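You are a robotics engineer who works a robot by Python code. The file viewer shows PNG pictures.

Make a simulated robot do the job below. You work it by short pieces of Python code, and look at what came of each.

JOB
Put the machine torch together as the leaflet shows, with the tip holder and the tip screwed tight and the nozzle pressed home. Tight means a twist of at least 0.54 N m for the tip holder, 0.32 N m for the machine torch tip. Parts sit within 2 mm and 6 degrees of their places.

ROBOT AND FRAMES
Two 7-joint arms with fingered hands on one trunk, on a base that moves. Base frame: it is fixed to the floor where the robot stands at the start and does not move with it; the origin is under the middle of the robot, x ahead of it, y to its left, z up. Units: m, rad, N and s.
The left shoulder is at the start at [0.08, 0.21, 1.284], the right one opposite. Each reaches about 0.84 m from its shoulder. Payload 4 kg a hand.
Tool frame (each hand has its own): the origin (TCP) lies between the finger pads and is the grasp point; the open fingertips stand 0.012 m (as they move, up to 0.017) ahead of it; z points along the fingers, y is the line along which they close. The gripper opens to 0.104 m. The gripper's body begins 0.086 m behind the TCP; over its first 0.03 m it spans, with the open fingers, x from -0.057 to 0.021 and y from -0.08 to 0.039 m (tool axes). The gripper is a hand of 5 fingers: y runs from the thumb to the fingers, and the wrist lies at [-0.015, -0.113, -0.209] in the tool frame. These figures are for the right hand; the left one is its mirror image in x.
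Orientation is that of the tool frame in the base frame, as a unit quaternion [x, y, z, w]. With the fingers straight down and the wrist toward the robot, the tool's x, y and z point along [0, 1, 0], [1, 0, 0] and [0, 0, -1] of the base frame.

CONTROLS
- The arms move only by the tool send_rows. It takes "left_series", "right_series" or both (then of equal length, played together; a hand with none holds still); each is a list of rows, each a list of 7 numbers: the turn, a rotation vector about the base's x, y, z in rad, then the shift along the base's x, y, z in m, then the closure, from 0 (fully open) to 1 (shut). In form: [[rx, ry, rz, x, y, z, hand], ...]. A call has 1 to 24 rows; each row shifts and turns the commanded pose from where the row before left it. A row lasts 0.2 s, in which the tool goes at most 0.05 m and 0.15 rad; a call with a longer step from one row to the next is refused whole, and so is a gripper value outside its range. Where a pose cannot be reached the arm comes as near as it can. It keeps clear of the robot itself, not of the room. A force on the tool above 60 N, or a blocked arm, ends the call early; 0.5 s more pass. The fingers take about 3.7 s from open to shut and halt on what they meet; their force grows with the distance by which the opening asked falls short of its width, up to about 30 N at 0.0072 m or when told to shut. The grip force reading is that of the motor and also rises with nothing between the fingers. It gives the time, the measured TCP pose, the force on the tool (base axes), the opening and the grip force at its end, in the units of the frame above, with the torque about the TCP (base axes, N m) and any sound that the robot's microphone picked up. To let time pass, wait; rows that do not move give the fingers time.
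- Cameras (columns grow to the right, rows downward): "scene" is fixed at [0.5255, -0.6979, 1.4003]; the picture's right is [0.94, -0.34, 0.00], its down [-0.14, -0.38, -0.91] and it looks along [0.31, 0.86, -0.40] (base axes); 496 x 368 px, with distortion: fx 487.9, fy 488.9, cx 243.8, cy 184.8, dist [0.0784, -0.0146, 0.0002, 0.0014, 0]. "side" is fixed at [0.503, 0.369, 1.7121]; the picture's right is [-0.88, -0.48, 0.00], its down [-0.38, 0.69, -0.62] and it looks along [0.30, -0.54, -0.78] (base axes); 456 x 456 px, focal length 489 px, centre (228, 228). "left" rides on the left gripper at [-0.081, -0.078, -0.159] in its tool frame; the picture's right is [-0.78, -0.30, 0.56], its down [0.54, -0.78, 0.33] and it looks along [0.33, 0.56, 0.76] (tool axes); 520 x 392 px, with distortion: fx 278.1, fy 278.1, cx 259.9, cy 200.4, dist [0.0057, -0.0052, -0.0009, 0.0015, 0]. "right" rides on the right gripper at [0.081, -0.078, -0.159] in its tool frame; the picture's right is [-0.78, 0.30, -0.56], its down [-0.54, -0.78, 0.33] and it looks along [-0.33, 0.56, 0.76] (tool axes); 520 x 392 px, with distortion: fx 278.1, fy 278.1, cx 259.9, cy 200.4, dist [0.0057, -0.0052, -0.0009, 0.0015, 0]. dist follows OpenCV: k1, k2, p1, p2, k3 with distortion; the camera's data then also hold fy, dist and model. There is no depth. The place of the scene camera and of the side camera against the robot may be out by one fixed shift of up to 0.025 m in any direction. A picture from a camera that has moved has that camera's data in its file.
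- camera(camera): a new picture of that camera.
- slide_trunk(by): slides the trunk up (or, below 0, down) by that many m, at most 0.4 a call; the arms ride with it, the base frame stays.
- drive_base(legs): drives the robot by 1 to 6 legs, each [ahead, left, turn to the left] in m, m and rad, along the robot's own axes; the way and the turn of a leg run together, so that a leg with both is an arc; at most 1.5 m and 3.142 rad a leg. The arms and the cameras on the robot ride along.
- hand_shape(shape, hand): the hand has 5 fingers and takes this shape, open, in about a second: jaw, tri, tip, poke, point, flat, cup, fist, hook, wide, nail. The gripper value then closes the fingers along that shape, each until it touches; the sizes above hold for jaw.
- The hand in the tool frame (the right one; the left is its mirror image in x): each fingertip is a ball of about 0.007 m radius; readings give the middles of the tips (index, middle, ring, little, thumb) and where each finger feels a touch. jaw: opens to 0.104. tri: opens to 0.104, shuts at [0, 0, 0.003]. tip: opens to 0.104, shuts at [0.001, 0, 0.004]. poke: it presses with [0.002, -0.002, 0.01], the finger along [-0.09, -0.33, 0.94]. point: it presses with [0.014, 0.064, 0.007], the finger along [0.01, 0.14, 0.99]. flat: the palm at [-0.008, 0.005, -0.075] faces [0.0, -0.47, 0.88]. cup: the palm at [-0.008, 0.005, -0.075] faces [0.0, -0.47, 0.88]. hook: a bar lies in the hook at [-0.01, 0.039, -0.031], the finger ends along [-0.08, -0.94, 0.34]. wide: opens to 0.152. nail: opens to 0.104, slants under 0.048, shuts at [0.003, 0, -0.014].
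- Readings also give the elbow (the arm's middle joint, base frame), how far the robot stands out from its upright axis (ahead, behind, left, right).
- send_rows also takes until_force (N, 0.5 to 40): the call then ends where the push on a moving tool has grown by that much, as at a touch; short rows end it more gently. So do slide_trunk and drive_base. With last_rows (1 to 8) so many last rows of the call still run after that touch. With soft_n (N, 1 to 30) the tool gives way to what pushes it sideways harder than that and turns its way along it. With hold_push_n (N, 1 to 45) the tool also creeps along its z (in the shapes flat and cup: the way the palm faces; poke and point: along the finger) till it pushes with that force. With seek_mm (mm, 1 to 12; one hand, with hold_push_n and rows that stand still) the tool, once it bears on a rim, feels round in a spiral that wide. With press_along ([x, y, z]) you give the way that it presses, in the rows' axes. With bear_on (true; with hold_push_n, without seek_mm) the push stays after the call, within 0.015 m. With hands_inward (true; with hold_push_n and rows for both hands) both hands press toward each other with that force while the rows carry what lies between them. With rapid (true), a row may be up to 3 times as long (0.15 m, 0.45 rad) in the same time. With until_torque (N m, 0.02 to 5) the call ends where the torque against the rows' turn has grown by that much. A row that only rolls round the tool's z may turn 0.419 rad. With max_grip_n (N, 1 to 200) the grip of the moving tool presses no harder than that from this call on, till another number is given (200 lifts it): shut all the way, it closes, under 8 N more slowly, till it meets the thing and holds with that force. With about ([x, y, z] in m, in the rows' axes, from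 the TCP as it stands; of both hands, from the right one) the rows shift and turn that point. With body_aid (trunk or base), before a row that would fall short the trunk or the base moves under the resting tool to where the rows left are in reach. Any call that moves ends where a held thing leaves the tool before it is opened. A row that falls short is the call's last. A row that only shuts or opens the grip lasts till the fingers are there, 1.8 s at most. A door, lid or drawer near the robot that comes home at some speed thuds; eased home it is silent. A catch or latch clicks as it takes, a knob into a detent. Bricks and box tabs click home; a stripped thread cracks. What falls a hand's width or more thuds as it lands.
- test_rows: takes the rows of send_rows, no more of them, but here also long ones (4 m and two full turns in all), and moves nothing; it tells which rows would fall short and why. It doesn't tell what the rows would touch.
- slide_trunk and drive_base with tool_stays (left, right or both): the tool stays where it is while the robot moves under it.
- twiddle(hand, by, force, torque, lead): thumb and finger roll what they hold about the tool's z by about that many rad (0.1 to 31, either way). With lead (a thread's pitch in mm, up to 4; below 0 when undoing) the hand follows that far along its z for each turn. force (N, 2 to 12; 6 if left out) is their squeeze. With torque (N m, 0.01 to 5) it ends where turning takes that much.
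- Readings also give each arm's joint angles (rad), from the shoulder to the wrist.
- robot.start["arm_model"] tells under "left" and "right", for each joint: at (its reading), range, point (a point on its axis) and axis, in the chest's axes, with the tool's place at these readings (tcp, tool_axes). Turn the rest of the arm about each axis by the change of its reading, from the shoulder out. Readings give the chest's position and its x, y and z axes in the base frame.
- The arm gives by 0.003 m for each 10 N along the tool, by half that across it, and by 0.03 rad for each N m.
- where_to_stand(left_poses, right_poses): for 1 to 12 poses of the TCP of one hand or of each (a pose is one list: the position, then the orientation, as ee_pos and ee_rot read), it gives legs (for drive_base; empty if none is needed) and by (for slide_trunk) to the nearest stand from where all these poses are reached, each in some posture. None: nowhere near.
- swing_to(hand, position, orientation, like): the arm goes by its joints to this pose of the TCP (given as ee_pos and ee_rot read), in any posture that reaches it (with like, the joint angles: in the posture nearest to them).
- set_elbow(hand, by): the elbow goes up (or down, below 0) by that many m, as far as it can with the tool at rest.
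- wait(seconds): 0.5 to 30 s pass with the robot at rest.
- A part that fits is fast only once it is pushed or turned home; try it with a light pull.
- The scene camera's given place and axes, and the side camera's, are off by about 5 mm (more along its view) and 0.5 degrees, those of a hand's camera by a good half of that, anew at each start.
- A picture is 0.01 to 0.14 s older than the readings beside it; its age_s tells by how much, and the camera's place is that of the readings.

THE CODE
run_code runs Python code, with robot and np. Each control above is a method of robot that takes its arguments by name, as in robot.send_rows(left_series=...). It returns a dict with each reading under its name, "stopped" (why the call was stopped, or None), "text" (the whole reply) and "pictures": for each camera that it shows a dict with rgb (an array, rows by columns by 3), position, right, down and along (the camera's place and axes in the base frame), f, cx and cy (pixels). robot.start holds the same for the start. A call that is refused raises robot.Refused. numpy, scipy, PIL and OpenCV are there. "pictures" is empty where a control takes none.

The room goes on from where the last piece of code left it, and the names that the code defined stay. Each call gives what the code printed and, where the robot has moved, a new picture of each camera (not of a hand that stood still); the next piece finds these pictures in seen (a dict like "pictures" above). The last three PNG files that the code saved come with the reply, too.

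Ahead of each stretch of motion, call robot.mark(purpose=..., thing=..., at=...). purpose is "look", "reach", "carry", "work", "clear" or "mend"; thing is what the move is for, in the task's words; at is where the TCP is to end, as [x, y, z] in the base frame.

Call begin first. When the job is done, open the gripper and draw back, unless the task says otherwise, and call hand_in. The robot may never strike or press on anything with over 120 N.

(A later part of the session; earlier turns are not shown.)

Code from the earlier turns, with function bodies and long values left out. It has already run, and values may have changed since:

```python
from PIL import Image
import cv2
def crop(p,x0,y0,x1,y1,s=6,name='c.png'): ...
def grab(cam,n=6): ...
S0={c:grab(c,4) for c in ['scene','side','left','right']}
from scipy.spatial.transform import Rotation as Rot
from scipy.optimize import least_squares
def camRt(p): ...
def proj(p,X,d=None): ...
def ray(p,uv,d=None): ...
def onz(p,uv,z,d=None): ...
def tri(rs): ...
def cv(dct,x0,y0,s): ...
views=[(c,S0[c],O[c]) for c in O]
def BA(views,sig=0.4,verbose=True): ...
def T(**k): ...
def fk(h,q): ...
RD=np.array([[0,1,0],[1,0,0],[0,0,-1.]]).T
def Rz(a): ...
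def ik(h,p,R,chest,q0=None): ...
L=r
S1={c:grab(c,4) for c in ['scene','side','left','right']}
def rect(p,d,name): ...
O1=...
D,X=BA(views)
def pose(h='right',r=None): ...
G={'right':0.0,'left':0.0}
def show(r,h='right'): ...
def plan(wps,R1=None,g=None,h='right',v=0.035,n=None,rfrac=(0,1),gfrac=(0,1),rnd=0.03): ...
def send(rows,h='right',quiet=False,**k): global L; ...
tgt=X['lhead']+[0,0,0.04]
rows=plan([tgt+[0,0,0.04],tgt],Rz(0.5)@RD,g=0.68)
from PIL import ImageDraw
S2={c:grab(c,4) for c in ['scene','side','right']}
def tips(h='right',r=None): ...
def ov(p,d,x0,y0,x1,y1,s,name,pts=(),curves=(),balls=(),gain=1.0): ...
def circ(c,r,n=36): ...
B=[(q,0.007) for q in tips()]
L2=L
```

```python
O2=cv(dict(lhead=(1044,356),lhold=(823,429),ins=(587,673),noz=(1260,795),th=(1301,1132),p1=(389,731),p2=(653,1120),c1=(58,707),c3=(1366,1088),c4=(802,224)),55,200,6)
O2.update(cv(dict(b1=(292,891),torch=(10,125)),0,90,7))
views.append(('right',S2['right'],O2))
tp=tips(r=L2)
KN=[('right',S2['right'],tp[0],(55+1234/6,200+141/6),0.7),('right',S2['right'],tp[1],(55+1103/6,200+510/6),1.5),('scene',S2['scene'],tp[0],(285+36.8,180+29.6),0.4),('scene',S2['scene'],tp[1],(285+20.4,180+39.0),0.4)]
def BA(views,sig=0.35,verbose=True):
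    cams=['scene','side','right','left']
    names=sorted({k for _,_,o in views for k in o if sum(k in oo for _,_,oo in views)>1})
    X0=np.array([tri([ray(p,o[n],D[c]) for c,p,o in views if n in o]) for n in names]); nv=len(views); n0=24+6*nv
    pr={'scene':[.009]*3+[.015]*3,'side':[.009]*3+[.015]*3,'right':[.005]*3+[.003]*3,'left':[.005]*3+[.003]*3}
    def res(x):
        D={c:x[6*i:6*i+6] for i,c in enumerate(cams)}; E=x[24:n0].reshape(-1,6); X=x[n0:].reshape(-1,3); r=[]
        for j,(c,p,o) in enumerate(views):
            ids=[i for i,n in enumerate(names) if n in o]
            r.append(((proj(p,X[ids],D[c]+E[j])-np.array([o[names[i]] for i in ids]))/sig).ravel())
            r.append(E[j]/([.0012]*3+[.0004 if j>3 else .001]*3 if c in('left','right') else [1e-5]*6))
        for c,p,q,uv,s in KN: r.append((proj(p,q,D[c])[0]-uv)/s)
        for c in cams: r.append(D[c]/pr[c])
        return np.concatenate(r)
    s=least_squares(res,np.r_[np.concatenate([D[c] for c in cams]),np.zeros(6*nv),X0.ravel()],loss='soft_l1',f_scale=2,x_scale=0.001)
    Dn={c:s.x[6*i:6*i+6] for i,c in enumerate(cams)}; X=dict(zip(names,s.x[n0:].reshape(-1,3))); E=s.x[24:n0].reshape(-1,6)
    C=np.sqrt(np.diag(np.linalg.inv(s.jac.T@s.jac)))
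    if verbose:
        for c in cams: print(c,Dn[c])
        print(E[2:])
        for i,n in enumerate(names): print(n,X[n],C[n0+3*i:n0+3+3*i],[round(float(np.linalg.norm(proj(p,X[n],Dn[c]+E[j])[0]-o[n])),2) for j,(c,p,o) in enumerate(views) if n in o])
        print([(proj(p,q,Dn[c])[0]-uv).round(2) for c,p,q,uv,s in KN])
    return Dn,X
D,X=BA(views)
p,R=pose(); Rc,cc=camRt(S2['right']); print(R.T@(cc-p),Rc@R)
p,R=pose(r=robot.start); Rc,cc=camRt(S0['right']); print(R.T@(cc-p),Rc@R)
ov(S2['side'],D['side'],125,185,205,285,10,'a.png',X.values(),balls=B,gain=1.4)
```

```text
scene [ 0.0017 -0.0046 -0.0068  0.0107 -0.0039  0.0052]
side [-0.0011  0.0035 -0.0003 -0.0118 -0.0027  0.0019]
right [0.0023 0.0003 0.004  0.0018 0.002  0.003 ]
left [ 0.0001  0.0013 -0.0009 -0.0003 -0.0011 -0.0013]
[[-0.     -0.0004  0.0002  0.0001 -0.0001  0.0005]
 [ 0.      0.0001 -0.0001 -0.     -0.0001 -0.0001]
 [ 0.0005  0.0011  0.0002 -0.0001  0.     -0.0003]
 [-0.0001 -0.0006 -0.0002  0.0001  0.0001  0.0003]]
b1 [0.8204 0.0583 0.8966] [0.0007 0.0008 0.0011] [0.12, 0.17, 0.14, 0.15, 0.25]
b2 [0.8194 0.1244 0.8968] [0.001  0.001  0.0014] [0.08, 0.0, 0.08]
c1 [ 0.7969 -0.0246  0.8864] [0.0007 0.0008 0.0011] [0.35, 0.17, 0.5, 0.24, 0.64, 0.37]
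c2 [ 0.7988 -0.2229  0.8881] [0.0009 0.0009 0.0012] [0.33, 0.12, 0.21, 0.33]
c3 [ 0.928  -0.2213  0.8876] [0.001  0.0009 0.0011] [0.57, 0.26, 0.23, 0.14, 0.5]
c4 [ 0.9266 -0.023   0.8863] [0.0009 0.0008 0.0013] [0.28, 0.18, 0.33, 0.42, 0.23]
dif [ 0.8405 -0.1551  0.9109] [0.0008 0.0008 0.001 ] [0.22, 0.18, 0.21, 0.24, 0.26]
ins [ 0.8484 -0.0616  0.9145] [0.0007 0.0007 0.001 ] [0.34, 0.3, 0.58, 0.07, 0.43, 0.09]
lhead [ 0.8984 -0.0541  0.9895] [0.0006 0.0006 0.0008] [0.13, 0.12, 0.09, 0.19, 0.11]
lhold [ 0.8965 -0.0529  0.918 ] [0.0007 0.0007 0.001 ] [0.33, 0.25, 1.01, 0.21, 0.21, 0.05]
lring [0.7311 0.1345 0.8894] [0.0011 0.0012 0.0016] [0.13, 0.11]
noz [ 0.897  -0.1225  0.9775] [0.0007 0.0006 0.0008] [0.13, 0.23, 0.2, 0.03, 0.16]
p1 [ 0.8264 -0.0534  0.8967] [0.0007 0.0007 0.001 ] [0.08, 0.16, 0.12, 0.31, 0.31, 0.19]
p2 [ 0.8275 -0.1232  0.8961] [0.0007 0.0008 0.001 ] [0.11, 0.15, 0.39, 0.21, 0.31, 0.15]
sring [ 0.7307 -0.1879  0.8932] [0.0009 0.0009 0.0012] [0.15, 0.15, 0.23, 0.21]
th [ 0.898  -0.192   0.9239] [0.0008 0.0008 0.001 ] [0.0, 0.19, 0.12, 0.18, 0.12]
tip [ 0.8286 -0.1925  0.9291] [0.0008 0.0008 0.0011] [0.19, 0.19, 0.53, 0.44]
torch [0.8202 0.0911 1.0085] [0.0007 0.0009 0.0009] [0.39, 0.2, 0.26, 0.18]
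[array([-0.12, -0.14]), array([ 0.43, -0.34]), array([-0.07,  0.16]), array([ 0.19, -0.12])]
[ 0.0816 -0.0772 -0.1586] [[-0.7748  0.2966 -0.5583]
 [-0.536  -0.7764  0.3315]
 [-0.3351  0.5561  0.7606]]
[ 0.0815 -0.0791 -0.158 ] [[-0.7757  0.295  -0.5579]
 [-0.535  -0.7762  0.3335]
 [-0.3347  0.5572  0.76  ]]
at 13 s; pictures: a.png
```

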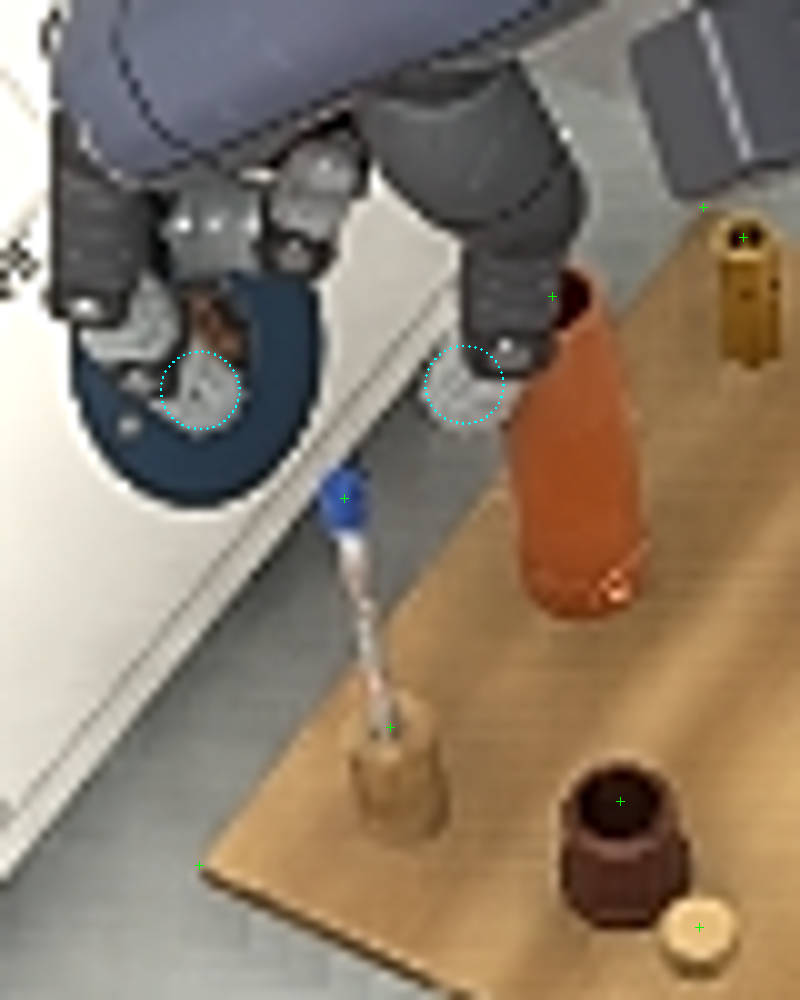

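```python
KN+=[('side',S2['side'],tp[0],(125+20.1,185+39.1),0.4),('side',S2['side'],tp[1],(125+46.6,185+38.8),0.6)]
CT=np.array([0.081,-0.078,-0.159]); RCT=np.array([[-0.7753,0.2958,-0.5581],[-0.5355,-0.7763,0.3325],[-0.3349,0.5567,0.7603]]); U,_,Vt=np.linalg.svd(RCT); RCT=U@Vt
def cpose(p):
    Rc,cc=camRt(p); R=Rc.T@RCT; return cc-R@CT,R
print(cpose(S2['right'])[0],pose()[0])
tgt=X['lhead']+[0,0,0.0045]
robot.mark(purpose='reach',thing='liner',at=tgt.tolist())
r=send(plan([tgt],Rz(0.5)@RD,g=0.78,n=5))
print(tgt,cpose(r['pictures']['right'])[0],list(r['pictures']))
def look(c,w=0.03,pts=(),curves=(),balls=None,cams=('right','scene','side'),n=3,name='a.png',size=560,gain=1.3,S=None):
    S=S or {k:grab(k,n) for k in cams}; ims=[]
    if balls is None: balls=[(q,0.007) for q in tips()]
    for k in cams:
        p=S[k]; u,v=proj(p,c,D[k])[0]; hw=int(round(w*p['f']/((np.array(c)-p['position'])@p['along'])))
        x0,y0=int(u)-hw,int(v)-hw; s=max(1,int(size/(2*hw)))
        ims.append(ov(p,D[k],x0,y0,x0+2*hw,y0+2*hw,s,None,pts,curves,balls,gain)); print(k,'x0,y0,s',x0,y0,s,'offset',size*(len(ims)-1))
    W=Image.new('RGB',(size*len(ims),size))
    for i,im in enumerate(ims): W.paste(im,(size*i,0))
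    W.save(name); return S
S=look(X['lhead'],pts=[X['lhead'],tips().mean(0)])
```

```text
[ 0.8959 -0.0519  1.0288] [ 0.8955 -0.0527  1.0292]
t 13.9 stop: None | p [ 0.8985 -0.0557  0.9948] z-axis [-0.0034  0.002  -1.    ] yaw 0.500 F [0.6, -0.1, 1.4] T [0.02, 0.0, 0.01] gap 0.0207 gf 0.0
  tips [-0.0003, 0.0172, 0.0047] [0.0007, -0.0186, 0.0033] q [0.632, 0.831, -0.857, 1.45, 0.766, -1.344, -0.166] elbow [0.5538, -0.2202, 1.0699]
  > right joints allow a turn about the tool's z of: [2.793, -1.745]
Traceback (most recent call last):
  File "code11", line 10, in <module>
    print(tgt,cpose(r['pictures']['right'])[0],list(r['pictures']))
                    ~~~~~~~~~~~~~^^^^^^^^^
KeyError: 'right'
at 14 s; pictures: scene, right, side
```

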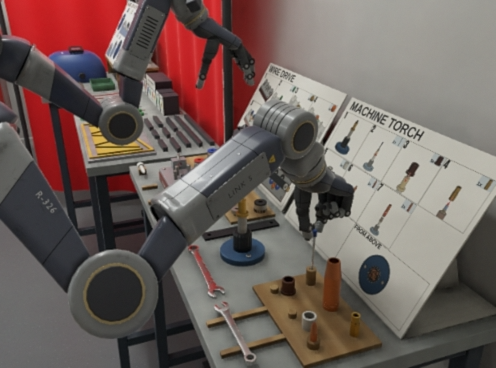

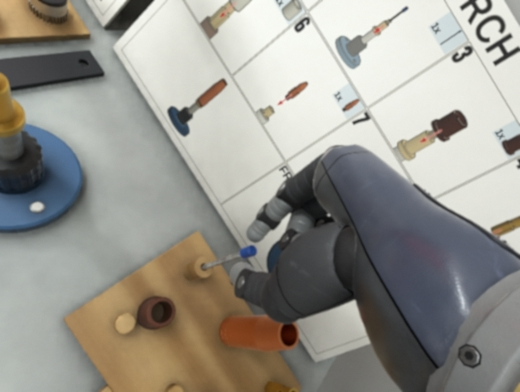

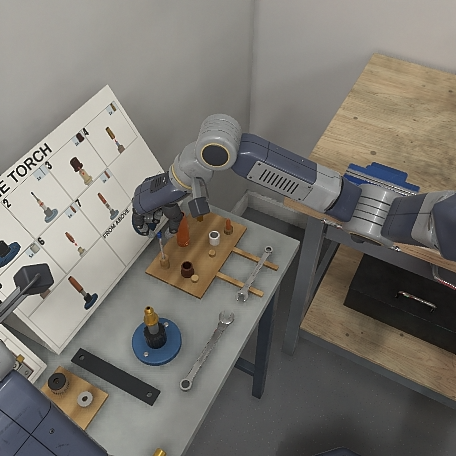

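```python
def look(c,w=0.03,pts=(),curves=(),balls=None,cams=('right','scene','side'),n=3,name='a.png',size=560,gain=1.3,S=None):
    S=S or {k:grab(k,n) for k in cams}; ims=[]
    if balls is None: balls=[(q,0.007) for q in tips()]
    for k in cams:
        p=S[k]; u,v=proj(p,c,D[k])[0]; hw=int(round(w*p['f']/((np.array(c)-p['position'])@p['along'])))
        x0,y0=int(u)-hw,int(v)-hw; s=max(1,int(size/(2*hw)))
        ims.append(ov(p,D[k],x0,y0,x0+2*hw,y0+2*hw,s,None,pts,curves,balls,gain)); print(k,'x0,y0,s',x0,y0,s,'offset',size*(len(ims)-1))
    W=Image.new('RGB',(size*len(ims),size))
    for i,im in enumerate(ims): W.paste(im,(size*i,0))
    W.save(name); return S
S=look(X['lhead'],pts=[X['lhead'],tips().mean(0)])
print(tgt,pose()[0],cpose(S['right'])[0],cpose(seen['right'])[0],tips().mean(0))
def jpose(r=None,h='right'):
    r=r or L; a,B,_=fk(h,r[h+'_joint angles']); C=np.array(r['chest axes']).T; return np.array(r['chest position'])+C@a,C@B
print(jpose()[0],jpose(L2)[0],L['chest position'],L2['chest position'])
```

```text
right x0,y0,s 205 207 6 offset 0
scene x0,y0,s 296 215 15 offset 560
side x0,y0,s 143 218 17 offset 1120
[ 0.8984 -0.0541  0.994 ] [ 0.8985 -0.0557  0.9948] [ 0.8988 -0.0545  0.9938] [ 0.8988 -0.0545  0.9938] [ 0.8978 -0.0559  0.9908]
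[ 0.8952 -0.0519  0.9965] [ 0.8926 -0.0499  1.032 ] [0.3144, 0.1313, 1.2833] [0.3144, 0.1313, 1.2833]
at 14 s; pictures: a.png
```

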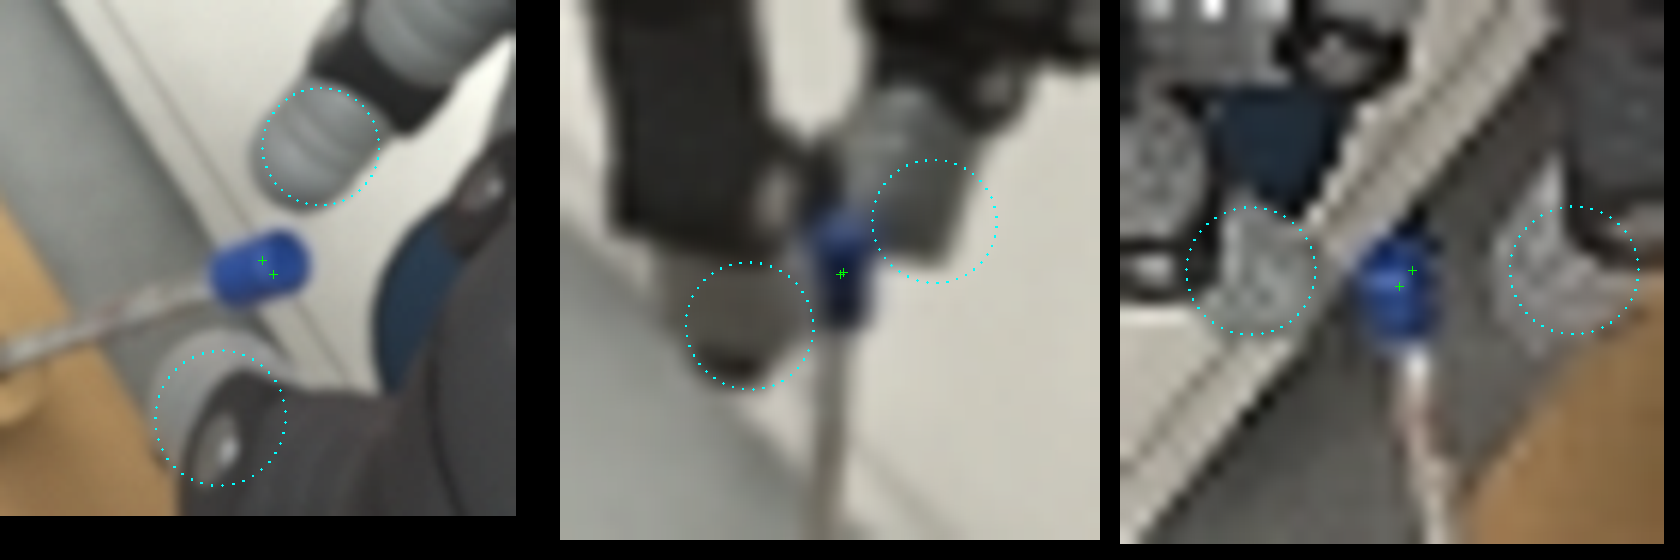

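```python
CMD=np.array([0.8987,-0.0547,0.9940]); CMDR=Rz(0.5)@RD
r=send([[0,0,0,-0.0003,0.0006,0,0.85],[0,0,0,0,0,0,1.0],[0,0,0,0,0,0,1.0]],max_grip_n=12); CMD+=[-0.0003,0.0006,0]
S=look(X['lhead']-[0,0,0.03],w=0.05,pts=[X['lhead'],X['lhold']])
print(cpose(S['right'])[0])
```

```text
t 15.4 stop: None | p [ 0.899  -0.0523  0.9957] z-axis [-0.0034  0.002  -1.    ] yaw 0.500 F [-0.8, 1.2, -0.2] T [0.02, 0.02, 0.01] gap 0.0122 gf 6.3
  tips [0.002, 0.0091, 0.0027] [0.0005, -0.0078, 0.0021] q [0.628, 0.833, -0.857, 1.449, 0.764, -1.344, -0.162] elbow [0.5517, -0.2195, 1.0708]
  > left_mean force: [0.0, -0.09, 0.08]
  > right_mean force: [0.03, 0.14, 0.24]
  > right_touch: [[-0.0006, 0.0042, 0.0014], -, -, -, [-0.0022, -0.0017, 0.0018]]
  > right joints allow a turn about the tool's z of: [2.793, -1.745]
right x0,y0,s 167 193 4 offset 0
scene x0,y0,s 284 219 9 offset 560
side x0,y0,s 135 218 10 offset 1120
[ 0.8968 -0.0533  0.994 ]
at 15 s; pictures: scene, right, side, a.png
```

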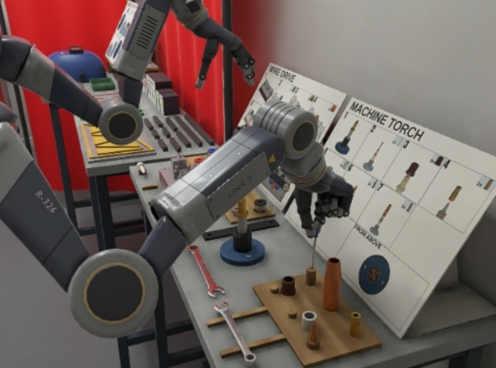

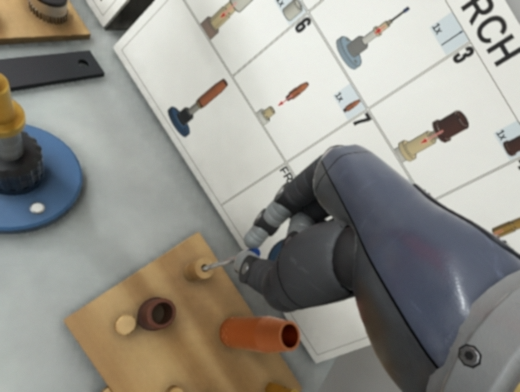

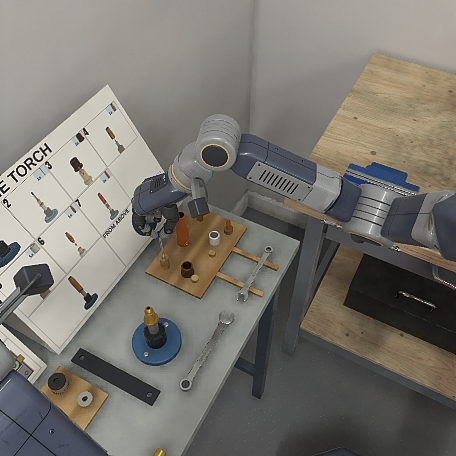

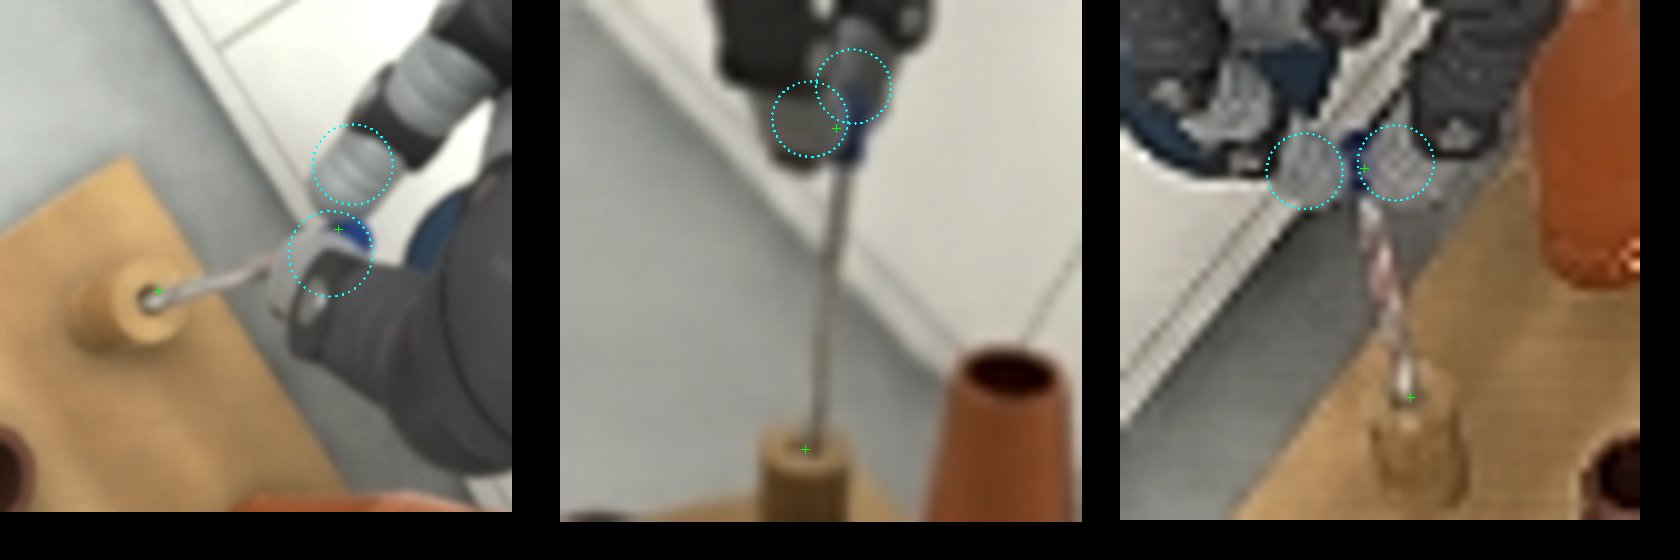

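```python
L=r=robot.wait(seconds=0.5); show(r)
S=look(X['lhead'],w=0.02,balls=[],gain=1.8)
print(cpose(S['right'])[0],jpose()[0])
```

```text
t 15.9 stop: None | p [ 0.899  -0.052   0.9955] z-axis [-0.0034  0.002  -1.    ] yaw 0.500 F [-0.8, 1.0, 0.0] T [0.0, -0.03, -0.01] gap 0.0112 gf 7.3
  tips [0.0015, 0.0081, 0.0011] [0.0005, -0.0078, 0.0021] q [0.628, 0.833, -0.857, 1.449, 0.764, -1.344, -0.162] elbow [0.5517, -0.2195, 1.0708]
  > left_mean force: [0.42, -0.24, 0.04]
  > right_mean force: [-0.69, 0.69, 0.73]
  > right_touch: [[-0.0005, 0.0036, 0.0021], -, -, -, [-0.002, -0.0033, 0.0023]]
right x0,y0,s 223 222 10 offset 0
scene x0,y0,s 302 221 23 offset 560
side x0,y0,s 148 223 25 offset 1120
[ 0.8966 -0.053   0.9939] [ 0.8956 -0.0505  0.9971]
at 16 s; pictures: scene, side, a.png
```

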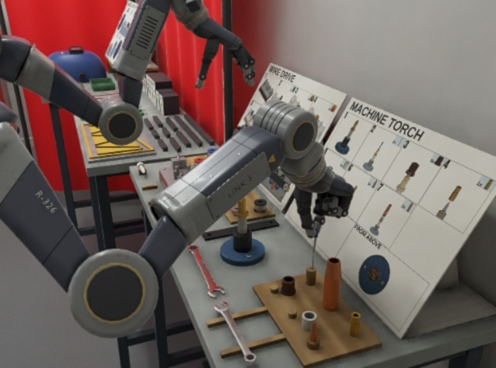

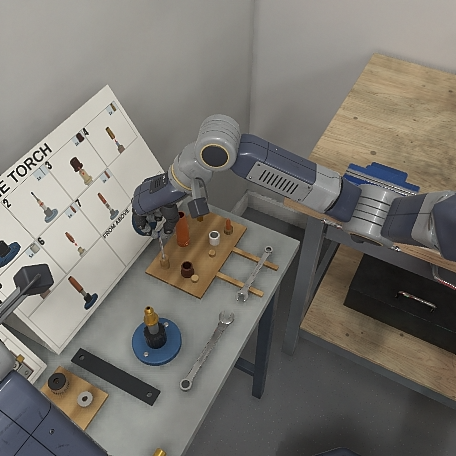

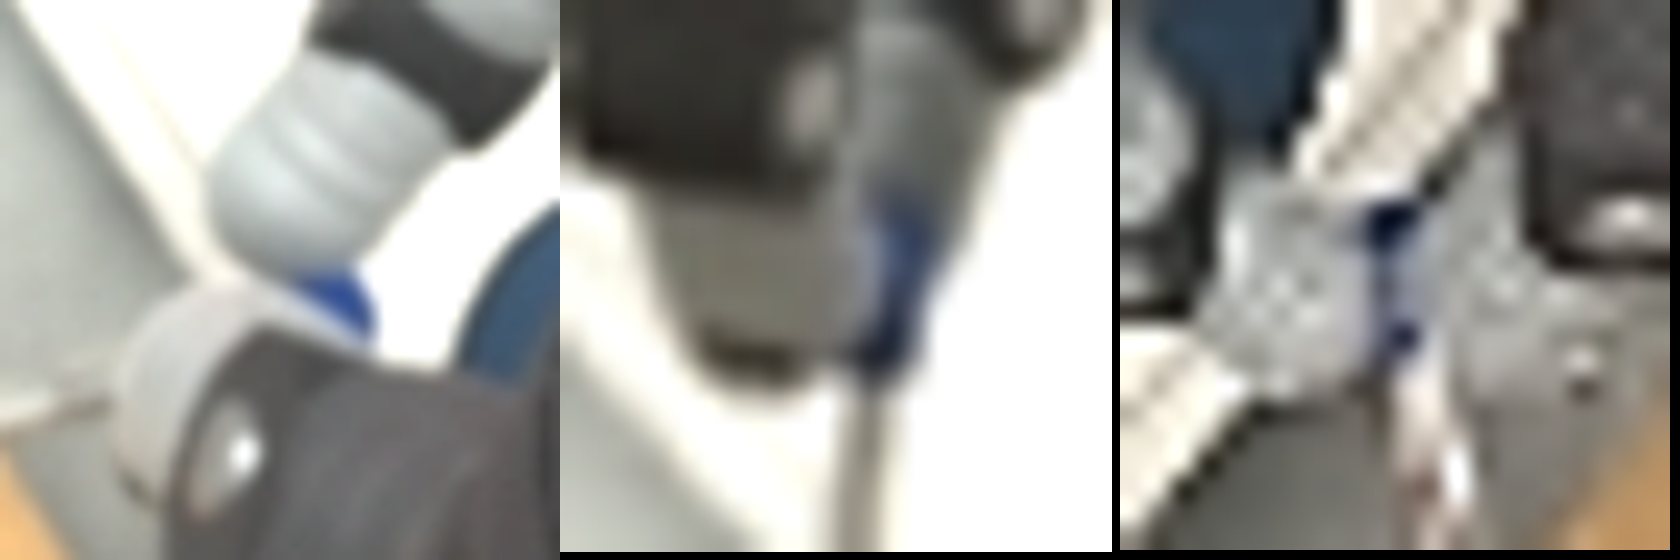

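```python
Sa=S
L=r=robot.wait(seconds=1.5); show(r)
S=look(X['lhead'],w=0.02,balls=[],gain=1.8)
```

```text
t 17.4 stop: None | p [ 0.898  -0.0521  0.9946] z-axis [-0.0034  0.002  -1.    ] yaw 0.500 F [-1.2, 1.1, 1.0] T [0.02, -0.02, -0.03] gap 0.0019 gf 8.3
  tips [0.0005, 0.0085, 0.0034] [0.0, -0.0094, 0.0035] q [0.628, 0.833, -0.857, 1.449, 0.764, -1.344, -0.162] elbow [0.5517, -0.2195, 1.0708]
  > left_mean force: [-0.07, -0.14, -0.07]
  > right_mean force: [-1.77, 2.29, 0.29]
  > right_touch: [[-0.0023, 0.0031, 0.0046], -, -, -, [-0.0035, -0.0028, 0.0028]]
right x0,y0,s 221 225 9 offset 0
scene x0,y0,s 302 221 23 offset 560
side x0,y0,s 148 223 25 offset 1120
at 17 s; pictures: scene, right, side, a.png
```

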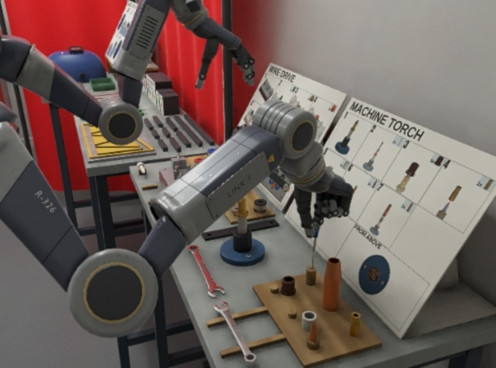

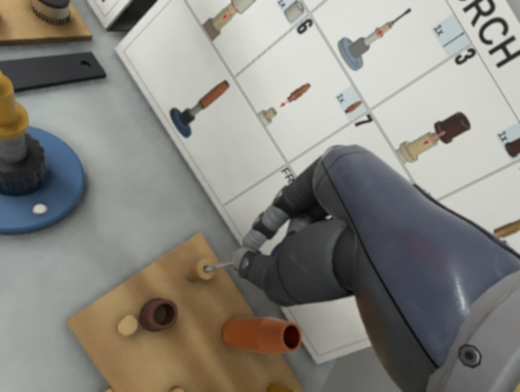

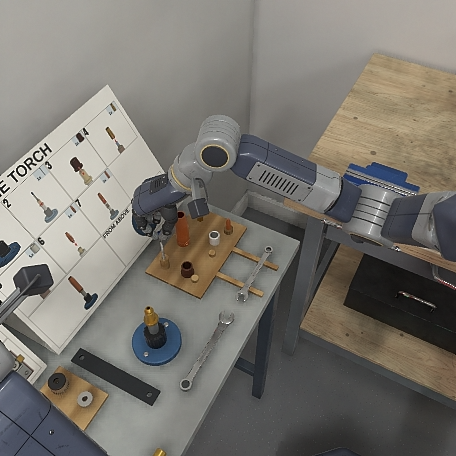

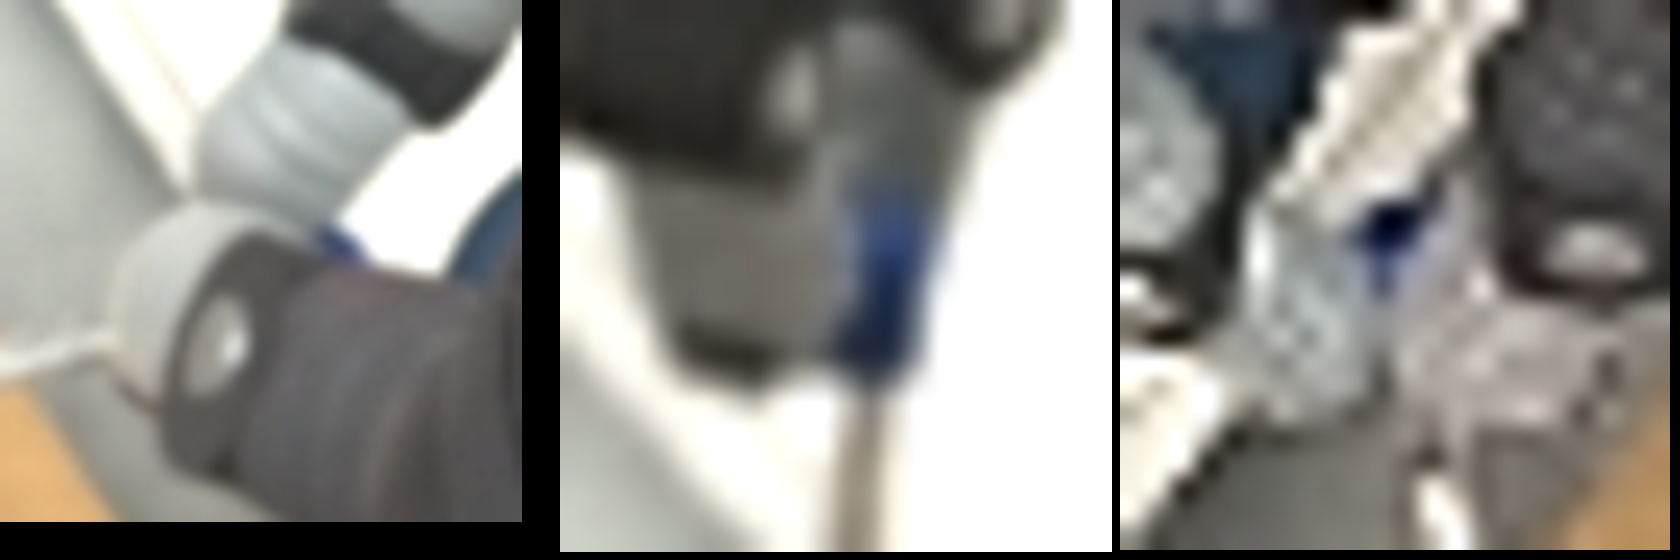

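```python
robot.mark(purpose='mend',thing='liner',at=(X['lhead']+[0,0,0.022]).tolist())
r=send([[0,0,0,0,0,0,0.8],[0,0,0,0,0,0.006,0.75],[0,0,0,0,0,0.008,0.7],[0,0,0,0,0,0.004,0.65]]); CMD+=[0,0,0.018]
L=r=robot.hand_shape(shape='tri',hand='right'); G['right']=0; show(r); print(r['right_fingertips'])
S=look(X['lhead']-[0,0,0.03],w=0.05,pts=[X['lhead'],X['lhold']],balls=[])
```

```text
t 19.4 stop: None | p [ 0.8997 -0.0532  1.0119] z-axis [-0.0034  0.002  -1.    ] yaw 0.500 F [0.7, -0.3, 0.1] T [-0.01, -0.03, 0.02] gap 0.0355 gf 0.1
  tips [0.0006, 0.0249, 0.0032] [-0.0004, -0.026, 0.0032] q [0.62, 0.867, -0.838, 1.459, 0.78, -1.381, -0.145] elbow [0.5627, -0.2177, 1.0768]
  > right joints allow a turn about the tool's z of: [1.745, -1.745]
t 20.3 stop: None | p [ 0.8998 -0.0534  1.0117] z-axis [-0.0034  0.002  -1.    ] yaw 0.500 F [1.0, 0.0, -0.7] T [0.0, 0.01, 0.0] gap 0.1017 gf 0.0
  tips [0.0076, 0.0583, 0.0027] [0.0004, -0.0593, 0.0013] q [0.62, 0.867, -0.838, 1.459, 0.78, -1.381, -0.147] elbow [0.5627, -0.2177, 1.0768]
[[0.0076, 0.0583, 0.0027], [-0.0085, 0.0531, 0.003], [-0.0251, -0.0066, -0.055], [-0.0363, -0.0088, -0.0619], [0.0004, -0.0593, 0.0013]]
right x0,y0,s 157 203 4 offset 0
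scene x0,y0,s 284 219 9 offset 560
side x0,y0,s 135 218 10 offset 1120
at 20 s; pictures: scene, right, side, a.png
```

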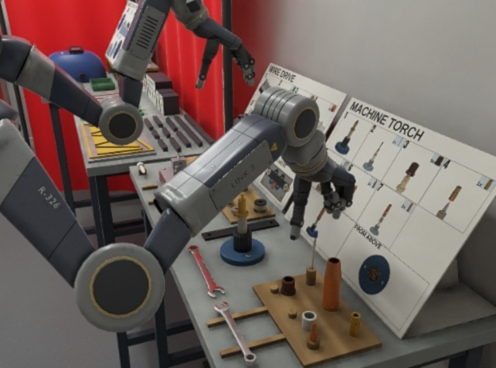

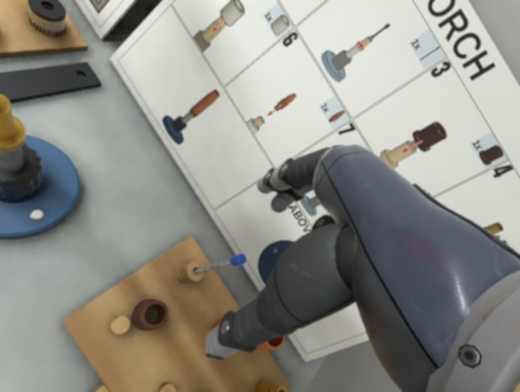

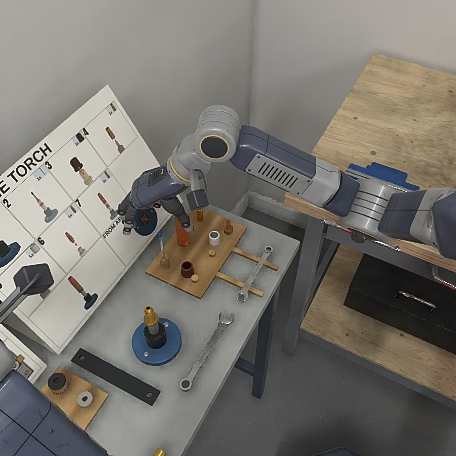

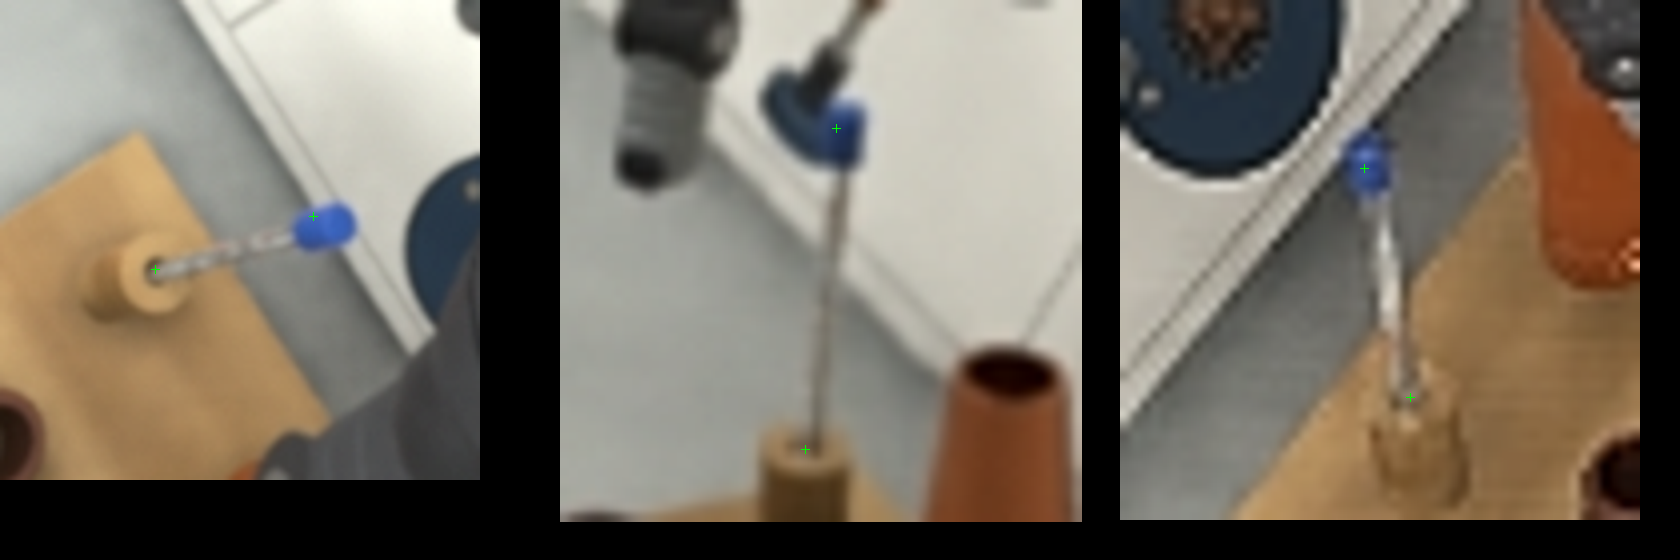

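```python
def blue(p,c,d,w=12):
    u,v=proj(p,c,d)[0]; x0,y0=int(u)-w,int(v)-w; a=p['rgb'][y0:y0+2*w,x0:x0+2*w].astype(float)
    m=np.clip(a[...,2]-a[...,1]-25,0,30); yy,xx=np.mgrid[:2*w,:2*w]; return x0+.5+(m*xx).sum()/m.sum(),y0+.5+(m*yy).sum()/m.sum()
hd=tri([ray(S[c],blue(S[c],X['lhead'],D[c]),D[c]) for c in S]); print(hd,cpose(S['right'])[0],jpose()[0])
_pose=pose
def plan(wps,R1=None,g=None,h='right',v=0.035,n=None,rfrac=(0,1),gfrac=(0,1),rnd=0.03,p0=None,R0=None):
    if p0 is None: p0,R0=(CMD.copy(),CMDR) if h=='right' else pose(h)
    P=[p0]+[np.array(w,float) for w in wps]
    pts=[P[0]]
    for i in range(1,len(P)-1):
        a,b,c=P[i-1],P[i],P[i+1]; la=np.linalg.norm(a-b); lc=np.linalg.norm(c-b)
        A=b+(a-b)*min(rnd/la,.5); C=b+(c-b)*min(rnd/lc,.5)
        pts+=[(1-t)**2*A+2*t*(1-t)*b+t*t*C for t in np.linspace(0,1,9)]
    pts=np.array(pts+[P[-1]]); s=np.r_[0,np.cumsum(np.linalg.norm(np.diff(pts,axis=0),axis=1)+1e-9)]
    rv=np.zeros(3) if R1 is None else Rot.from_matrix(R1@R0.T).as_rotvec()
    g0=G[h]; g1=g0 if g is None else g
    if n is None: n=int(min(24,max(3,np.ceil(1.5*s[-1]/v),np.ceil(1.5*np.linalg.norm(rv)/(rfrac[1]-rfrac[0])/0.13),np.ceil(abs(g1-g0)*18))))
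    t=np.linspace(0,1,n+1); u=t*t*(3-2*t)
    Q=np.array([np.interp(u*s[-1],s,pts[:,k]) for k in range(3)]).T
    ur=np.clip((u-rfrac[0])/(rfrac[1]-rfrac[0]),0,1); ug=np.clip((t-gfrac[0])/(gfrac[1]-gfrac[0]),0,1)
    return [[float(x) for x in np.r_[rv*(ur[i+1]-ur[i]),Q[i+1]-Q[i],g0+(g1-g0)*ug[i+1]]] for i in range(n)]
def send(rows,h='right',quiet=False,**k):
    global L,CMD,CMDR
    r=robot.send_rows(**{h+'_series':[[float(x) for x in w] for w in rows]},**k); L=r; G[h]=rows[-1][6]
    if h=='right':
        if r['stopped'] or 'hold_push_n' in k or 'soft_n' in k: CMD,CMDR=pose()
        else:
            for w in rows: CMD=CMD+np.array(w[3:6]); CMDR=Rot.from_rotvec(w[:3]).as_matrix()@CMDR
    if not quiet: show(r,h); print('  CMD',CMD,'jp',jpose()[0])
    return r
CMD=np.array([0.8987,-0.0535,1.012])
tgt=np.array([0.8979,-0.0551,0.9935])
robot.mark(purpose='reach',thing='liner',at=tgt.tolist())
r=send(plan([tgt],g=0.8)); print(r['right_fingertips'])
S=look(hd,w=0.03,pts=[hd],balls=[])
```

```text
[ 0.8984 -0.0555  0.9909] [ 0.8999 -0.0535  1.0122] [ 0.897  -0.053   1.0133]
t 24.8 stop: None | p [ 0.8987 -0.0563  0.995 ] z-axis [-0.0034  0.002  -1.    ] yaw 0.500 F [0.4, -0.1, -0.3] T [0.03, 0.01, -0.01] gap 0.0218 gf 0.0
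  tips [0.0077, 0.0171, 0.0042] [-0.0003, -0.0166, 0.0025] q [0.639, 0.836, -0.867, 1.449, 0.773, -1.339, -0.164] elbow [0.5531, -0.2188, 1.0739]
  > right joints allow a turn about the tool's z of: [2.793, -1.745]
  CMD [ 0.8979 -0.0551  0.9935] jp [ 0.896  -0.054   0.9959]
[[0.0077, 0.0171, 0.0042], [-0.0089, 0.0165, 0.0047], [-0.0251, -0.0066, -0.055], [-0.0359, -0.0084, -0.0622], [-0.0003, -0.0166, 0.0025]]
right x0,y0,s 206 208 6 offset 0
scene x0,y0,s 297 214 15 offset 560
side x0,y0,s 143 217 17 offset 1120
at 25 s; pictures: scene, right, side, a.png
```

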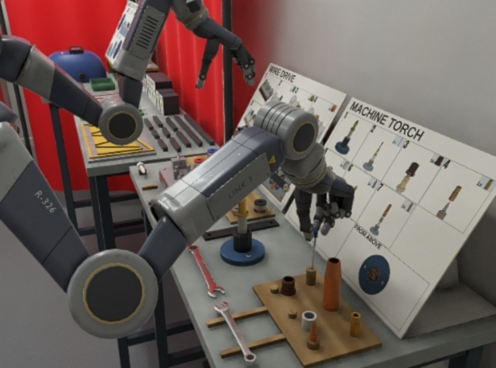

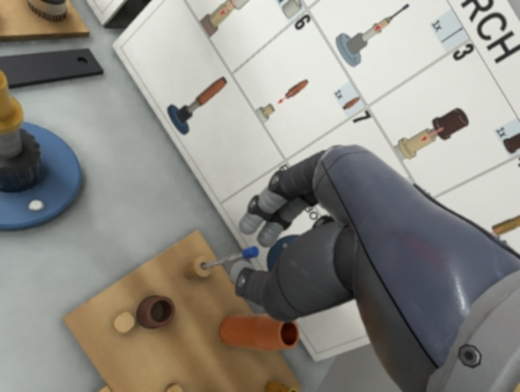

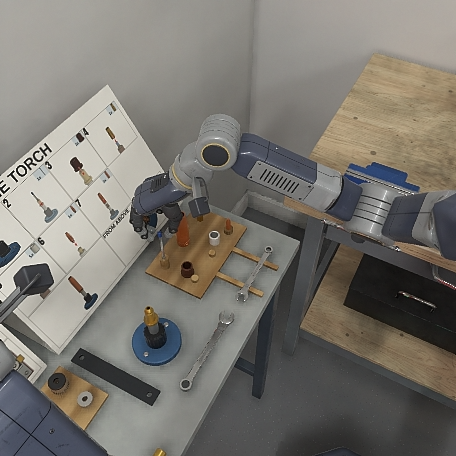

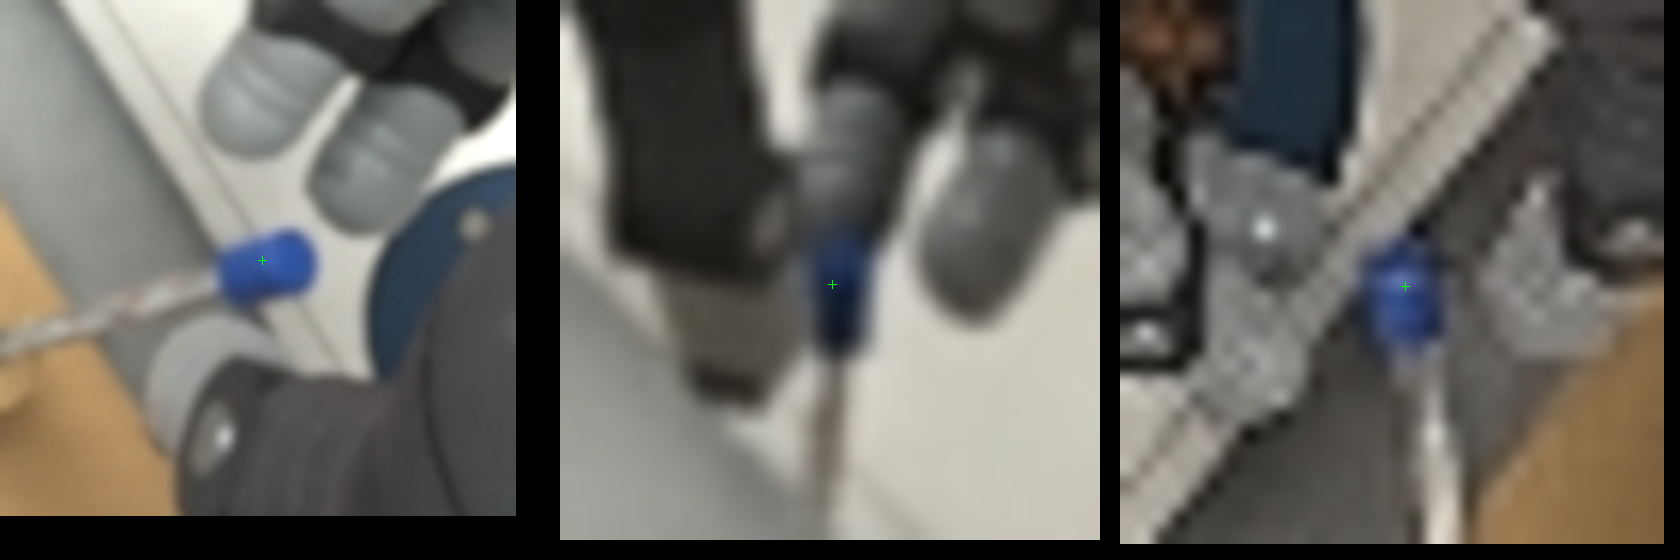

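```python
r=send([[0,0,0,0,0,0,1.0]]*5,max_grip_n=6); print(r['right_fingertips'])
L=r=robot.wait(seconds=1.0); show(r); print(r['right_fingertips'])
S=look(X['lhead']-[0,0,0.03],w=0.05,pts=[X['lhead'],X['lhold']],balls=[])
```

```text
t 27.2 stop: None | p [ 0.8987 -0.0563  0.995 ] z-axis [-0.0034  0.002  -1.    ] yaw 0.500 F [0.0, -0.4, 0.3] T [0.02, 0.06, 0.0] gap 0.0001 gf 4.3
  tips [0.0092, 0.0073, 0.0041] [-0.0001, -0.0081, 0.0034] q [0.641, 0.836, -0.867, 1.449, 0.773, -1.339, -0.164] elbow [0.5531, -0.2188, 1.0739]
  > left_mean force: [0.03, 0.06, -0.17]
  > right_mean force: [-0.22, 0.08, -0.11]
  > right_touch: [[0.004, 0.0038, 0.004], [-0.0029, 0.0009, 0.0031], -, -, [0.0004, -0.0025, 0.0033]]
  > right joints allow a turn about the tool's z of: [2.793, -1.745]
  CMD [ 0.8979 -0.0551  0.9935] jp [ 0.8961 -0.055   0.9959]
[[0.0092, 0.0073, 0.0041], [-0.0094, 0.0025, 0.0029], [-0.0249, -0.0055, -0.0629], [-0.0381, -0.006, -0.0687], [-0.0001, -0.0081, 0.0034]]
t 28.2 stop: None | p [ 0.8987 -0.0563  0.995 ] z-axis [-0.0034  0.002  -1.    ] yaw 0.500 F [-0.4, -0.2, -1.5] T [0.0, -0.01, 0.0] gap 0.0001 gf 5.8
  tips [0.0092, 0.0073, 0.0041] [-0.0004, -0.0067, 0.0026] q [0.641, 0.836, -0.867, 1.449, 0.773, -1.339, -0.164] elbow [0.5531, -0.2188, 1.0739]
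  > left_mean force: [-0.04, 0.07, 0.09]
  > right_mean force: [0.02, -0.08, -0.02]
  > right_touch: [[0.0042, 0.0039, 0.0044], [-0.0023, 0.0035, 0.0019], -, -, [0.0009, -0.0016, 0.003]]
[[0.0092, 0.0073, 0.0041], [-0.0093, 0.0006, 0.0033], [-0.0245, -0.0045, -0.064], [-0.0381, -0.006, -0.0687], [-0.0004, -0.0067, 0.0026]]
right x0,y0,s 163 193 4 offset 0
scene x0,y0,s 284 219 9 offset 560
side x0,y0,s 135 218 10 offset 1120
at 28 s; pictures: scene, right, side, a.png
```

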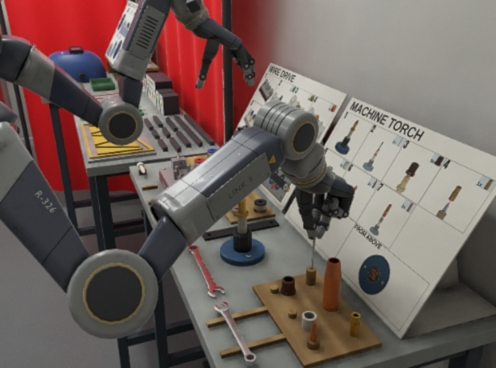

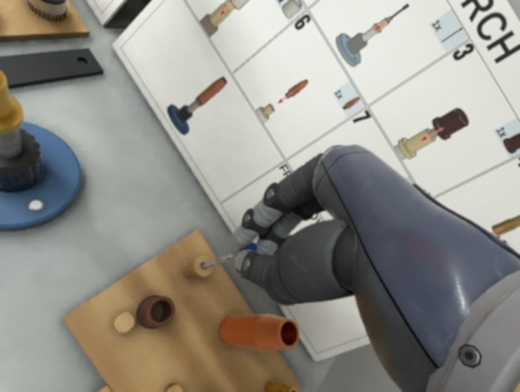

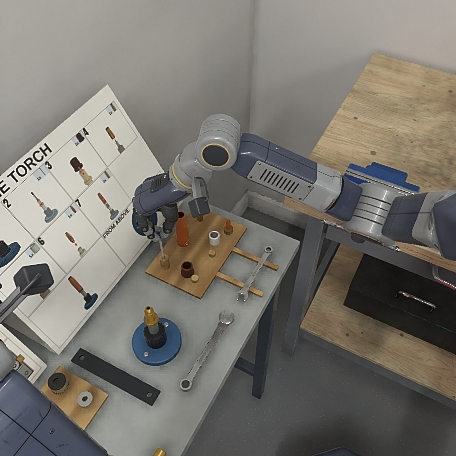

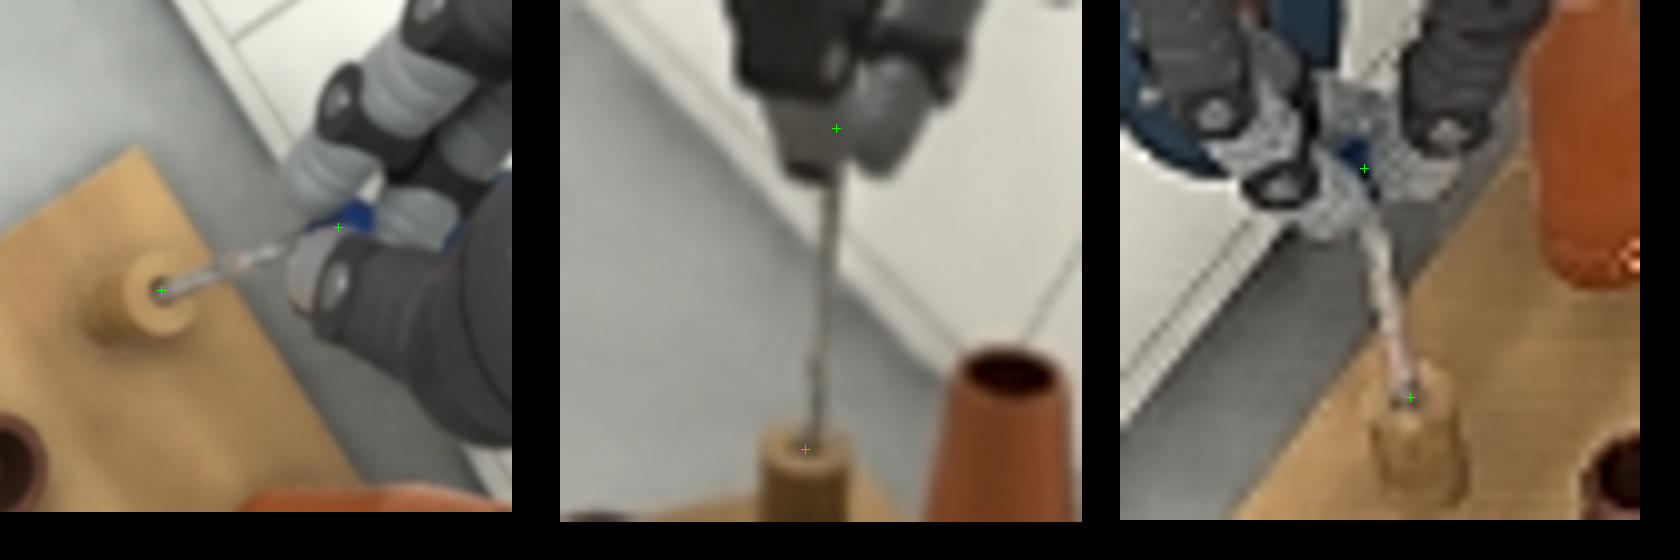

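```python
L=r=robot.wait(seconds=2.0); show(r); print(r['right_fingertips'], r['right_touch'])
```

```text
t 30.2 stop: None | p [ 0.8987 -0.0563  0.9949] z-axis [-0.0034  0.002  -1.    ] yaw 0.500 F [-0.1, -0.1, 0.8] T [0.03, -0.01, -0.02] gap 0.0001 gf 6.4
  tips [0.0084, 0.0062, 0.0039] [-0.0002, -0.0063, 0.0016] q [0.641, 0.836, -0.867, 1.449, 0.773, -1.339, -0.164] elbow [0.5531, -0.2188, 1.0739]
  > left_mean force: [-0.1, 0.01, 0.03]
  > right_mean force: [-0.05, 0.08, 0.06]
  > right_touch: [[0.0046, 0.0054, 0.0039], [-0.0026, 0.0042, 0.0006], -, -, [0.0006, 0.0001, 0.0018]]
[[0.0084, 0.0062, 0.0039], [-0.0093, 0.0006, 0.0033], [-0.0248, -0.0037, -0.0652], [-0.0369, -0.0048, -0.0701], [-0.0002, -0.0063, 0.0016]] [[0.0046, 0.0054, 0.0039], [-0.0026, 0.0042, 0.0006], None, None, [0.0006, 0.0001, 0.0018]]
at 30 s; pictures: scene, side
```

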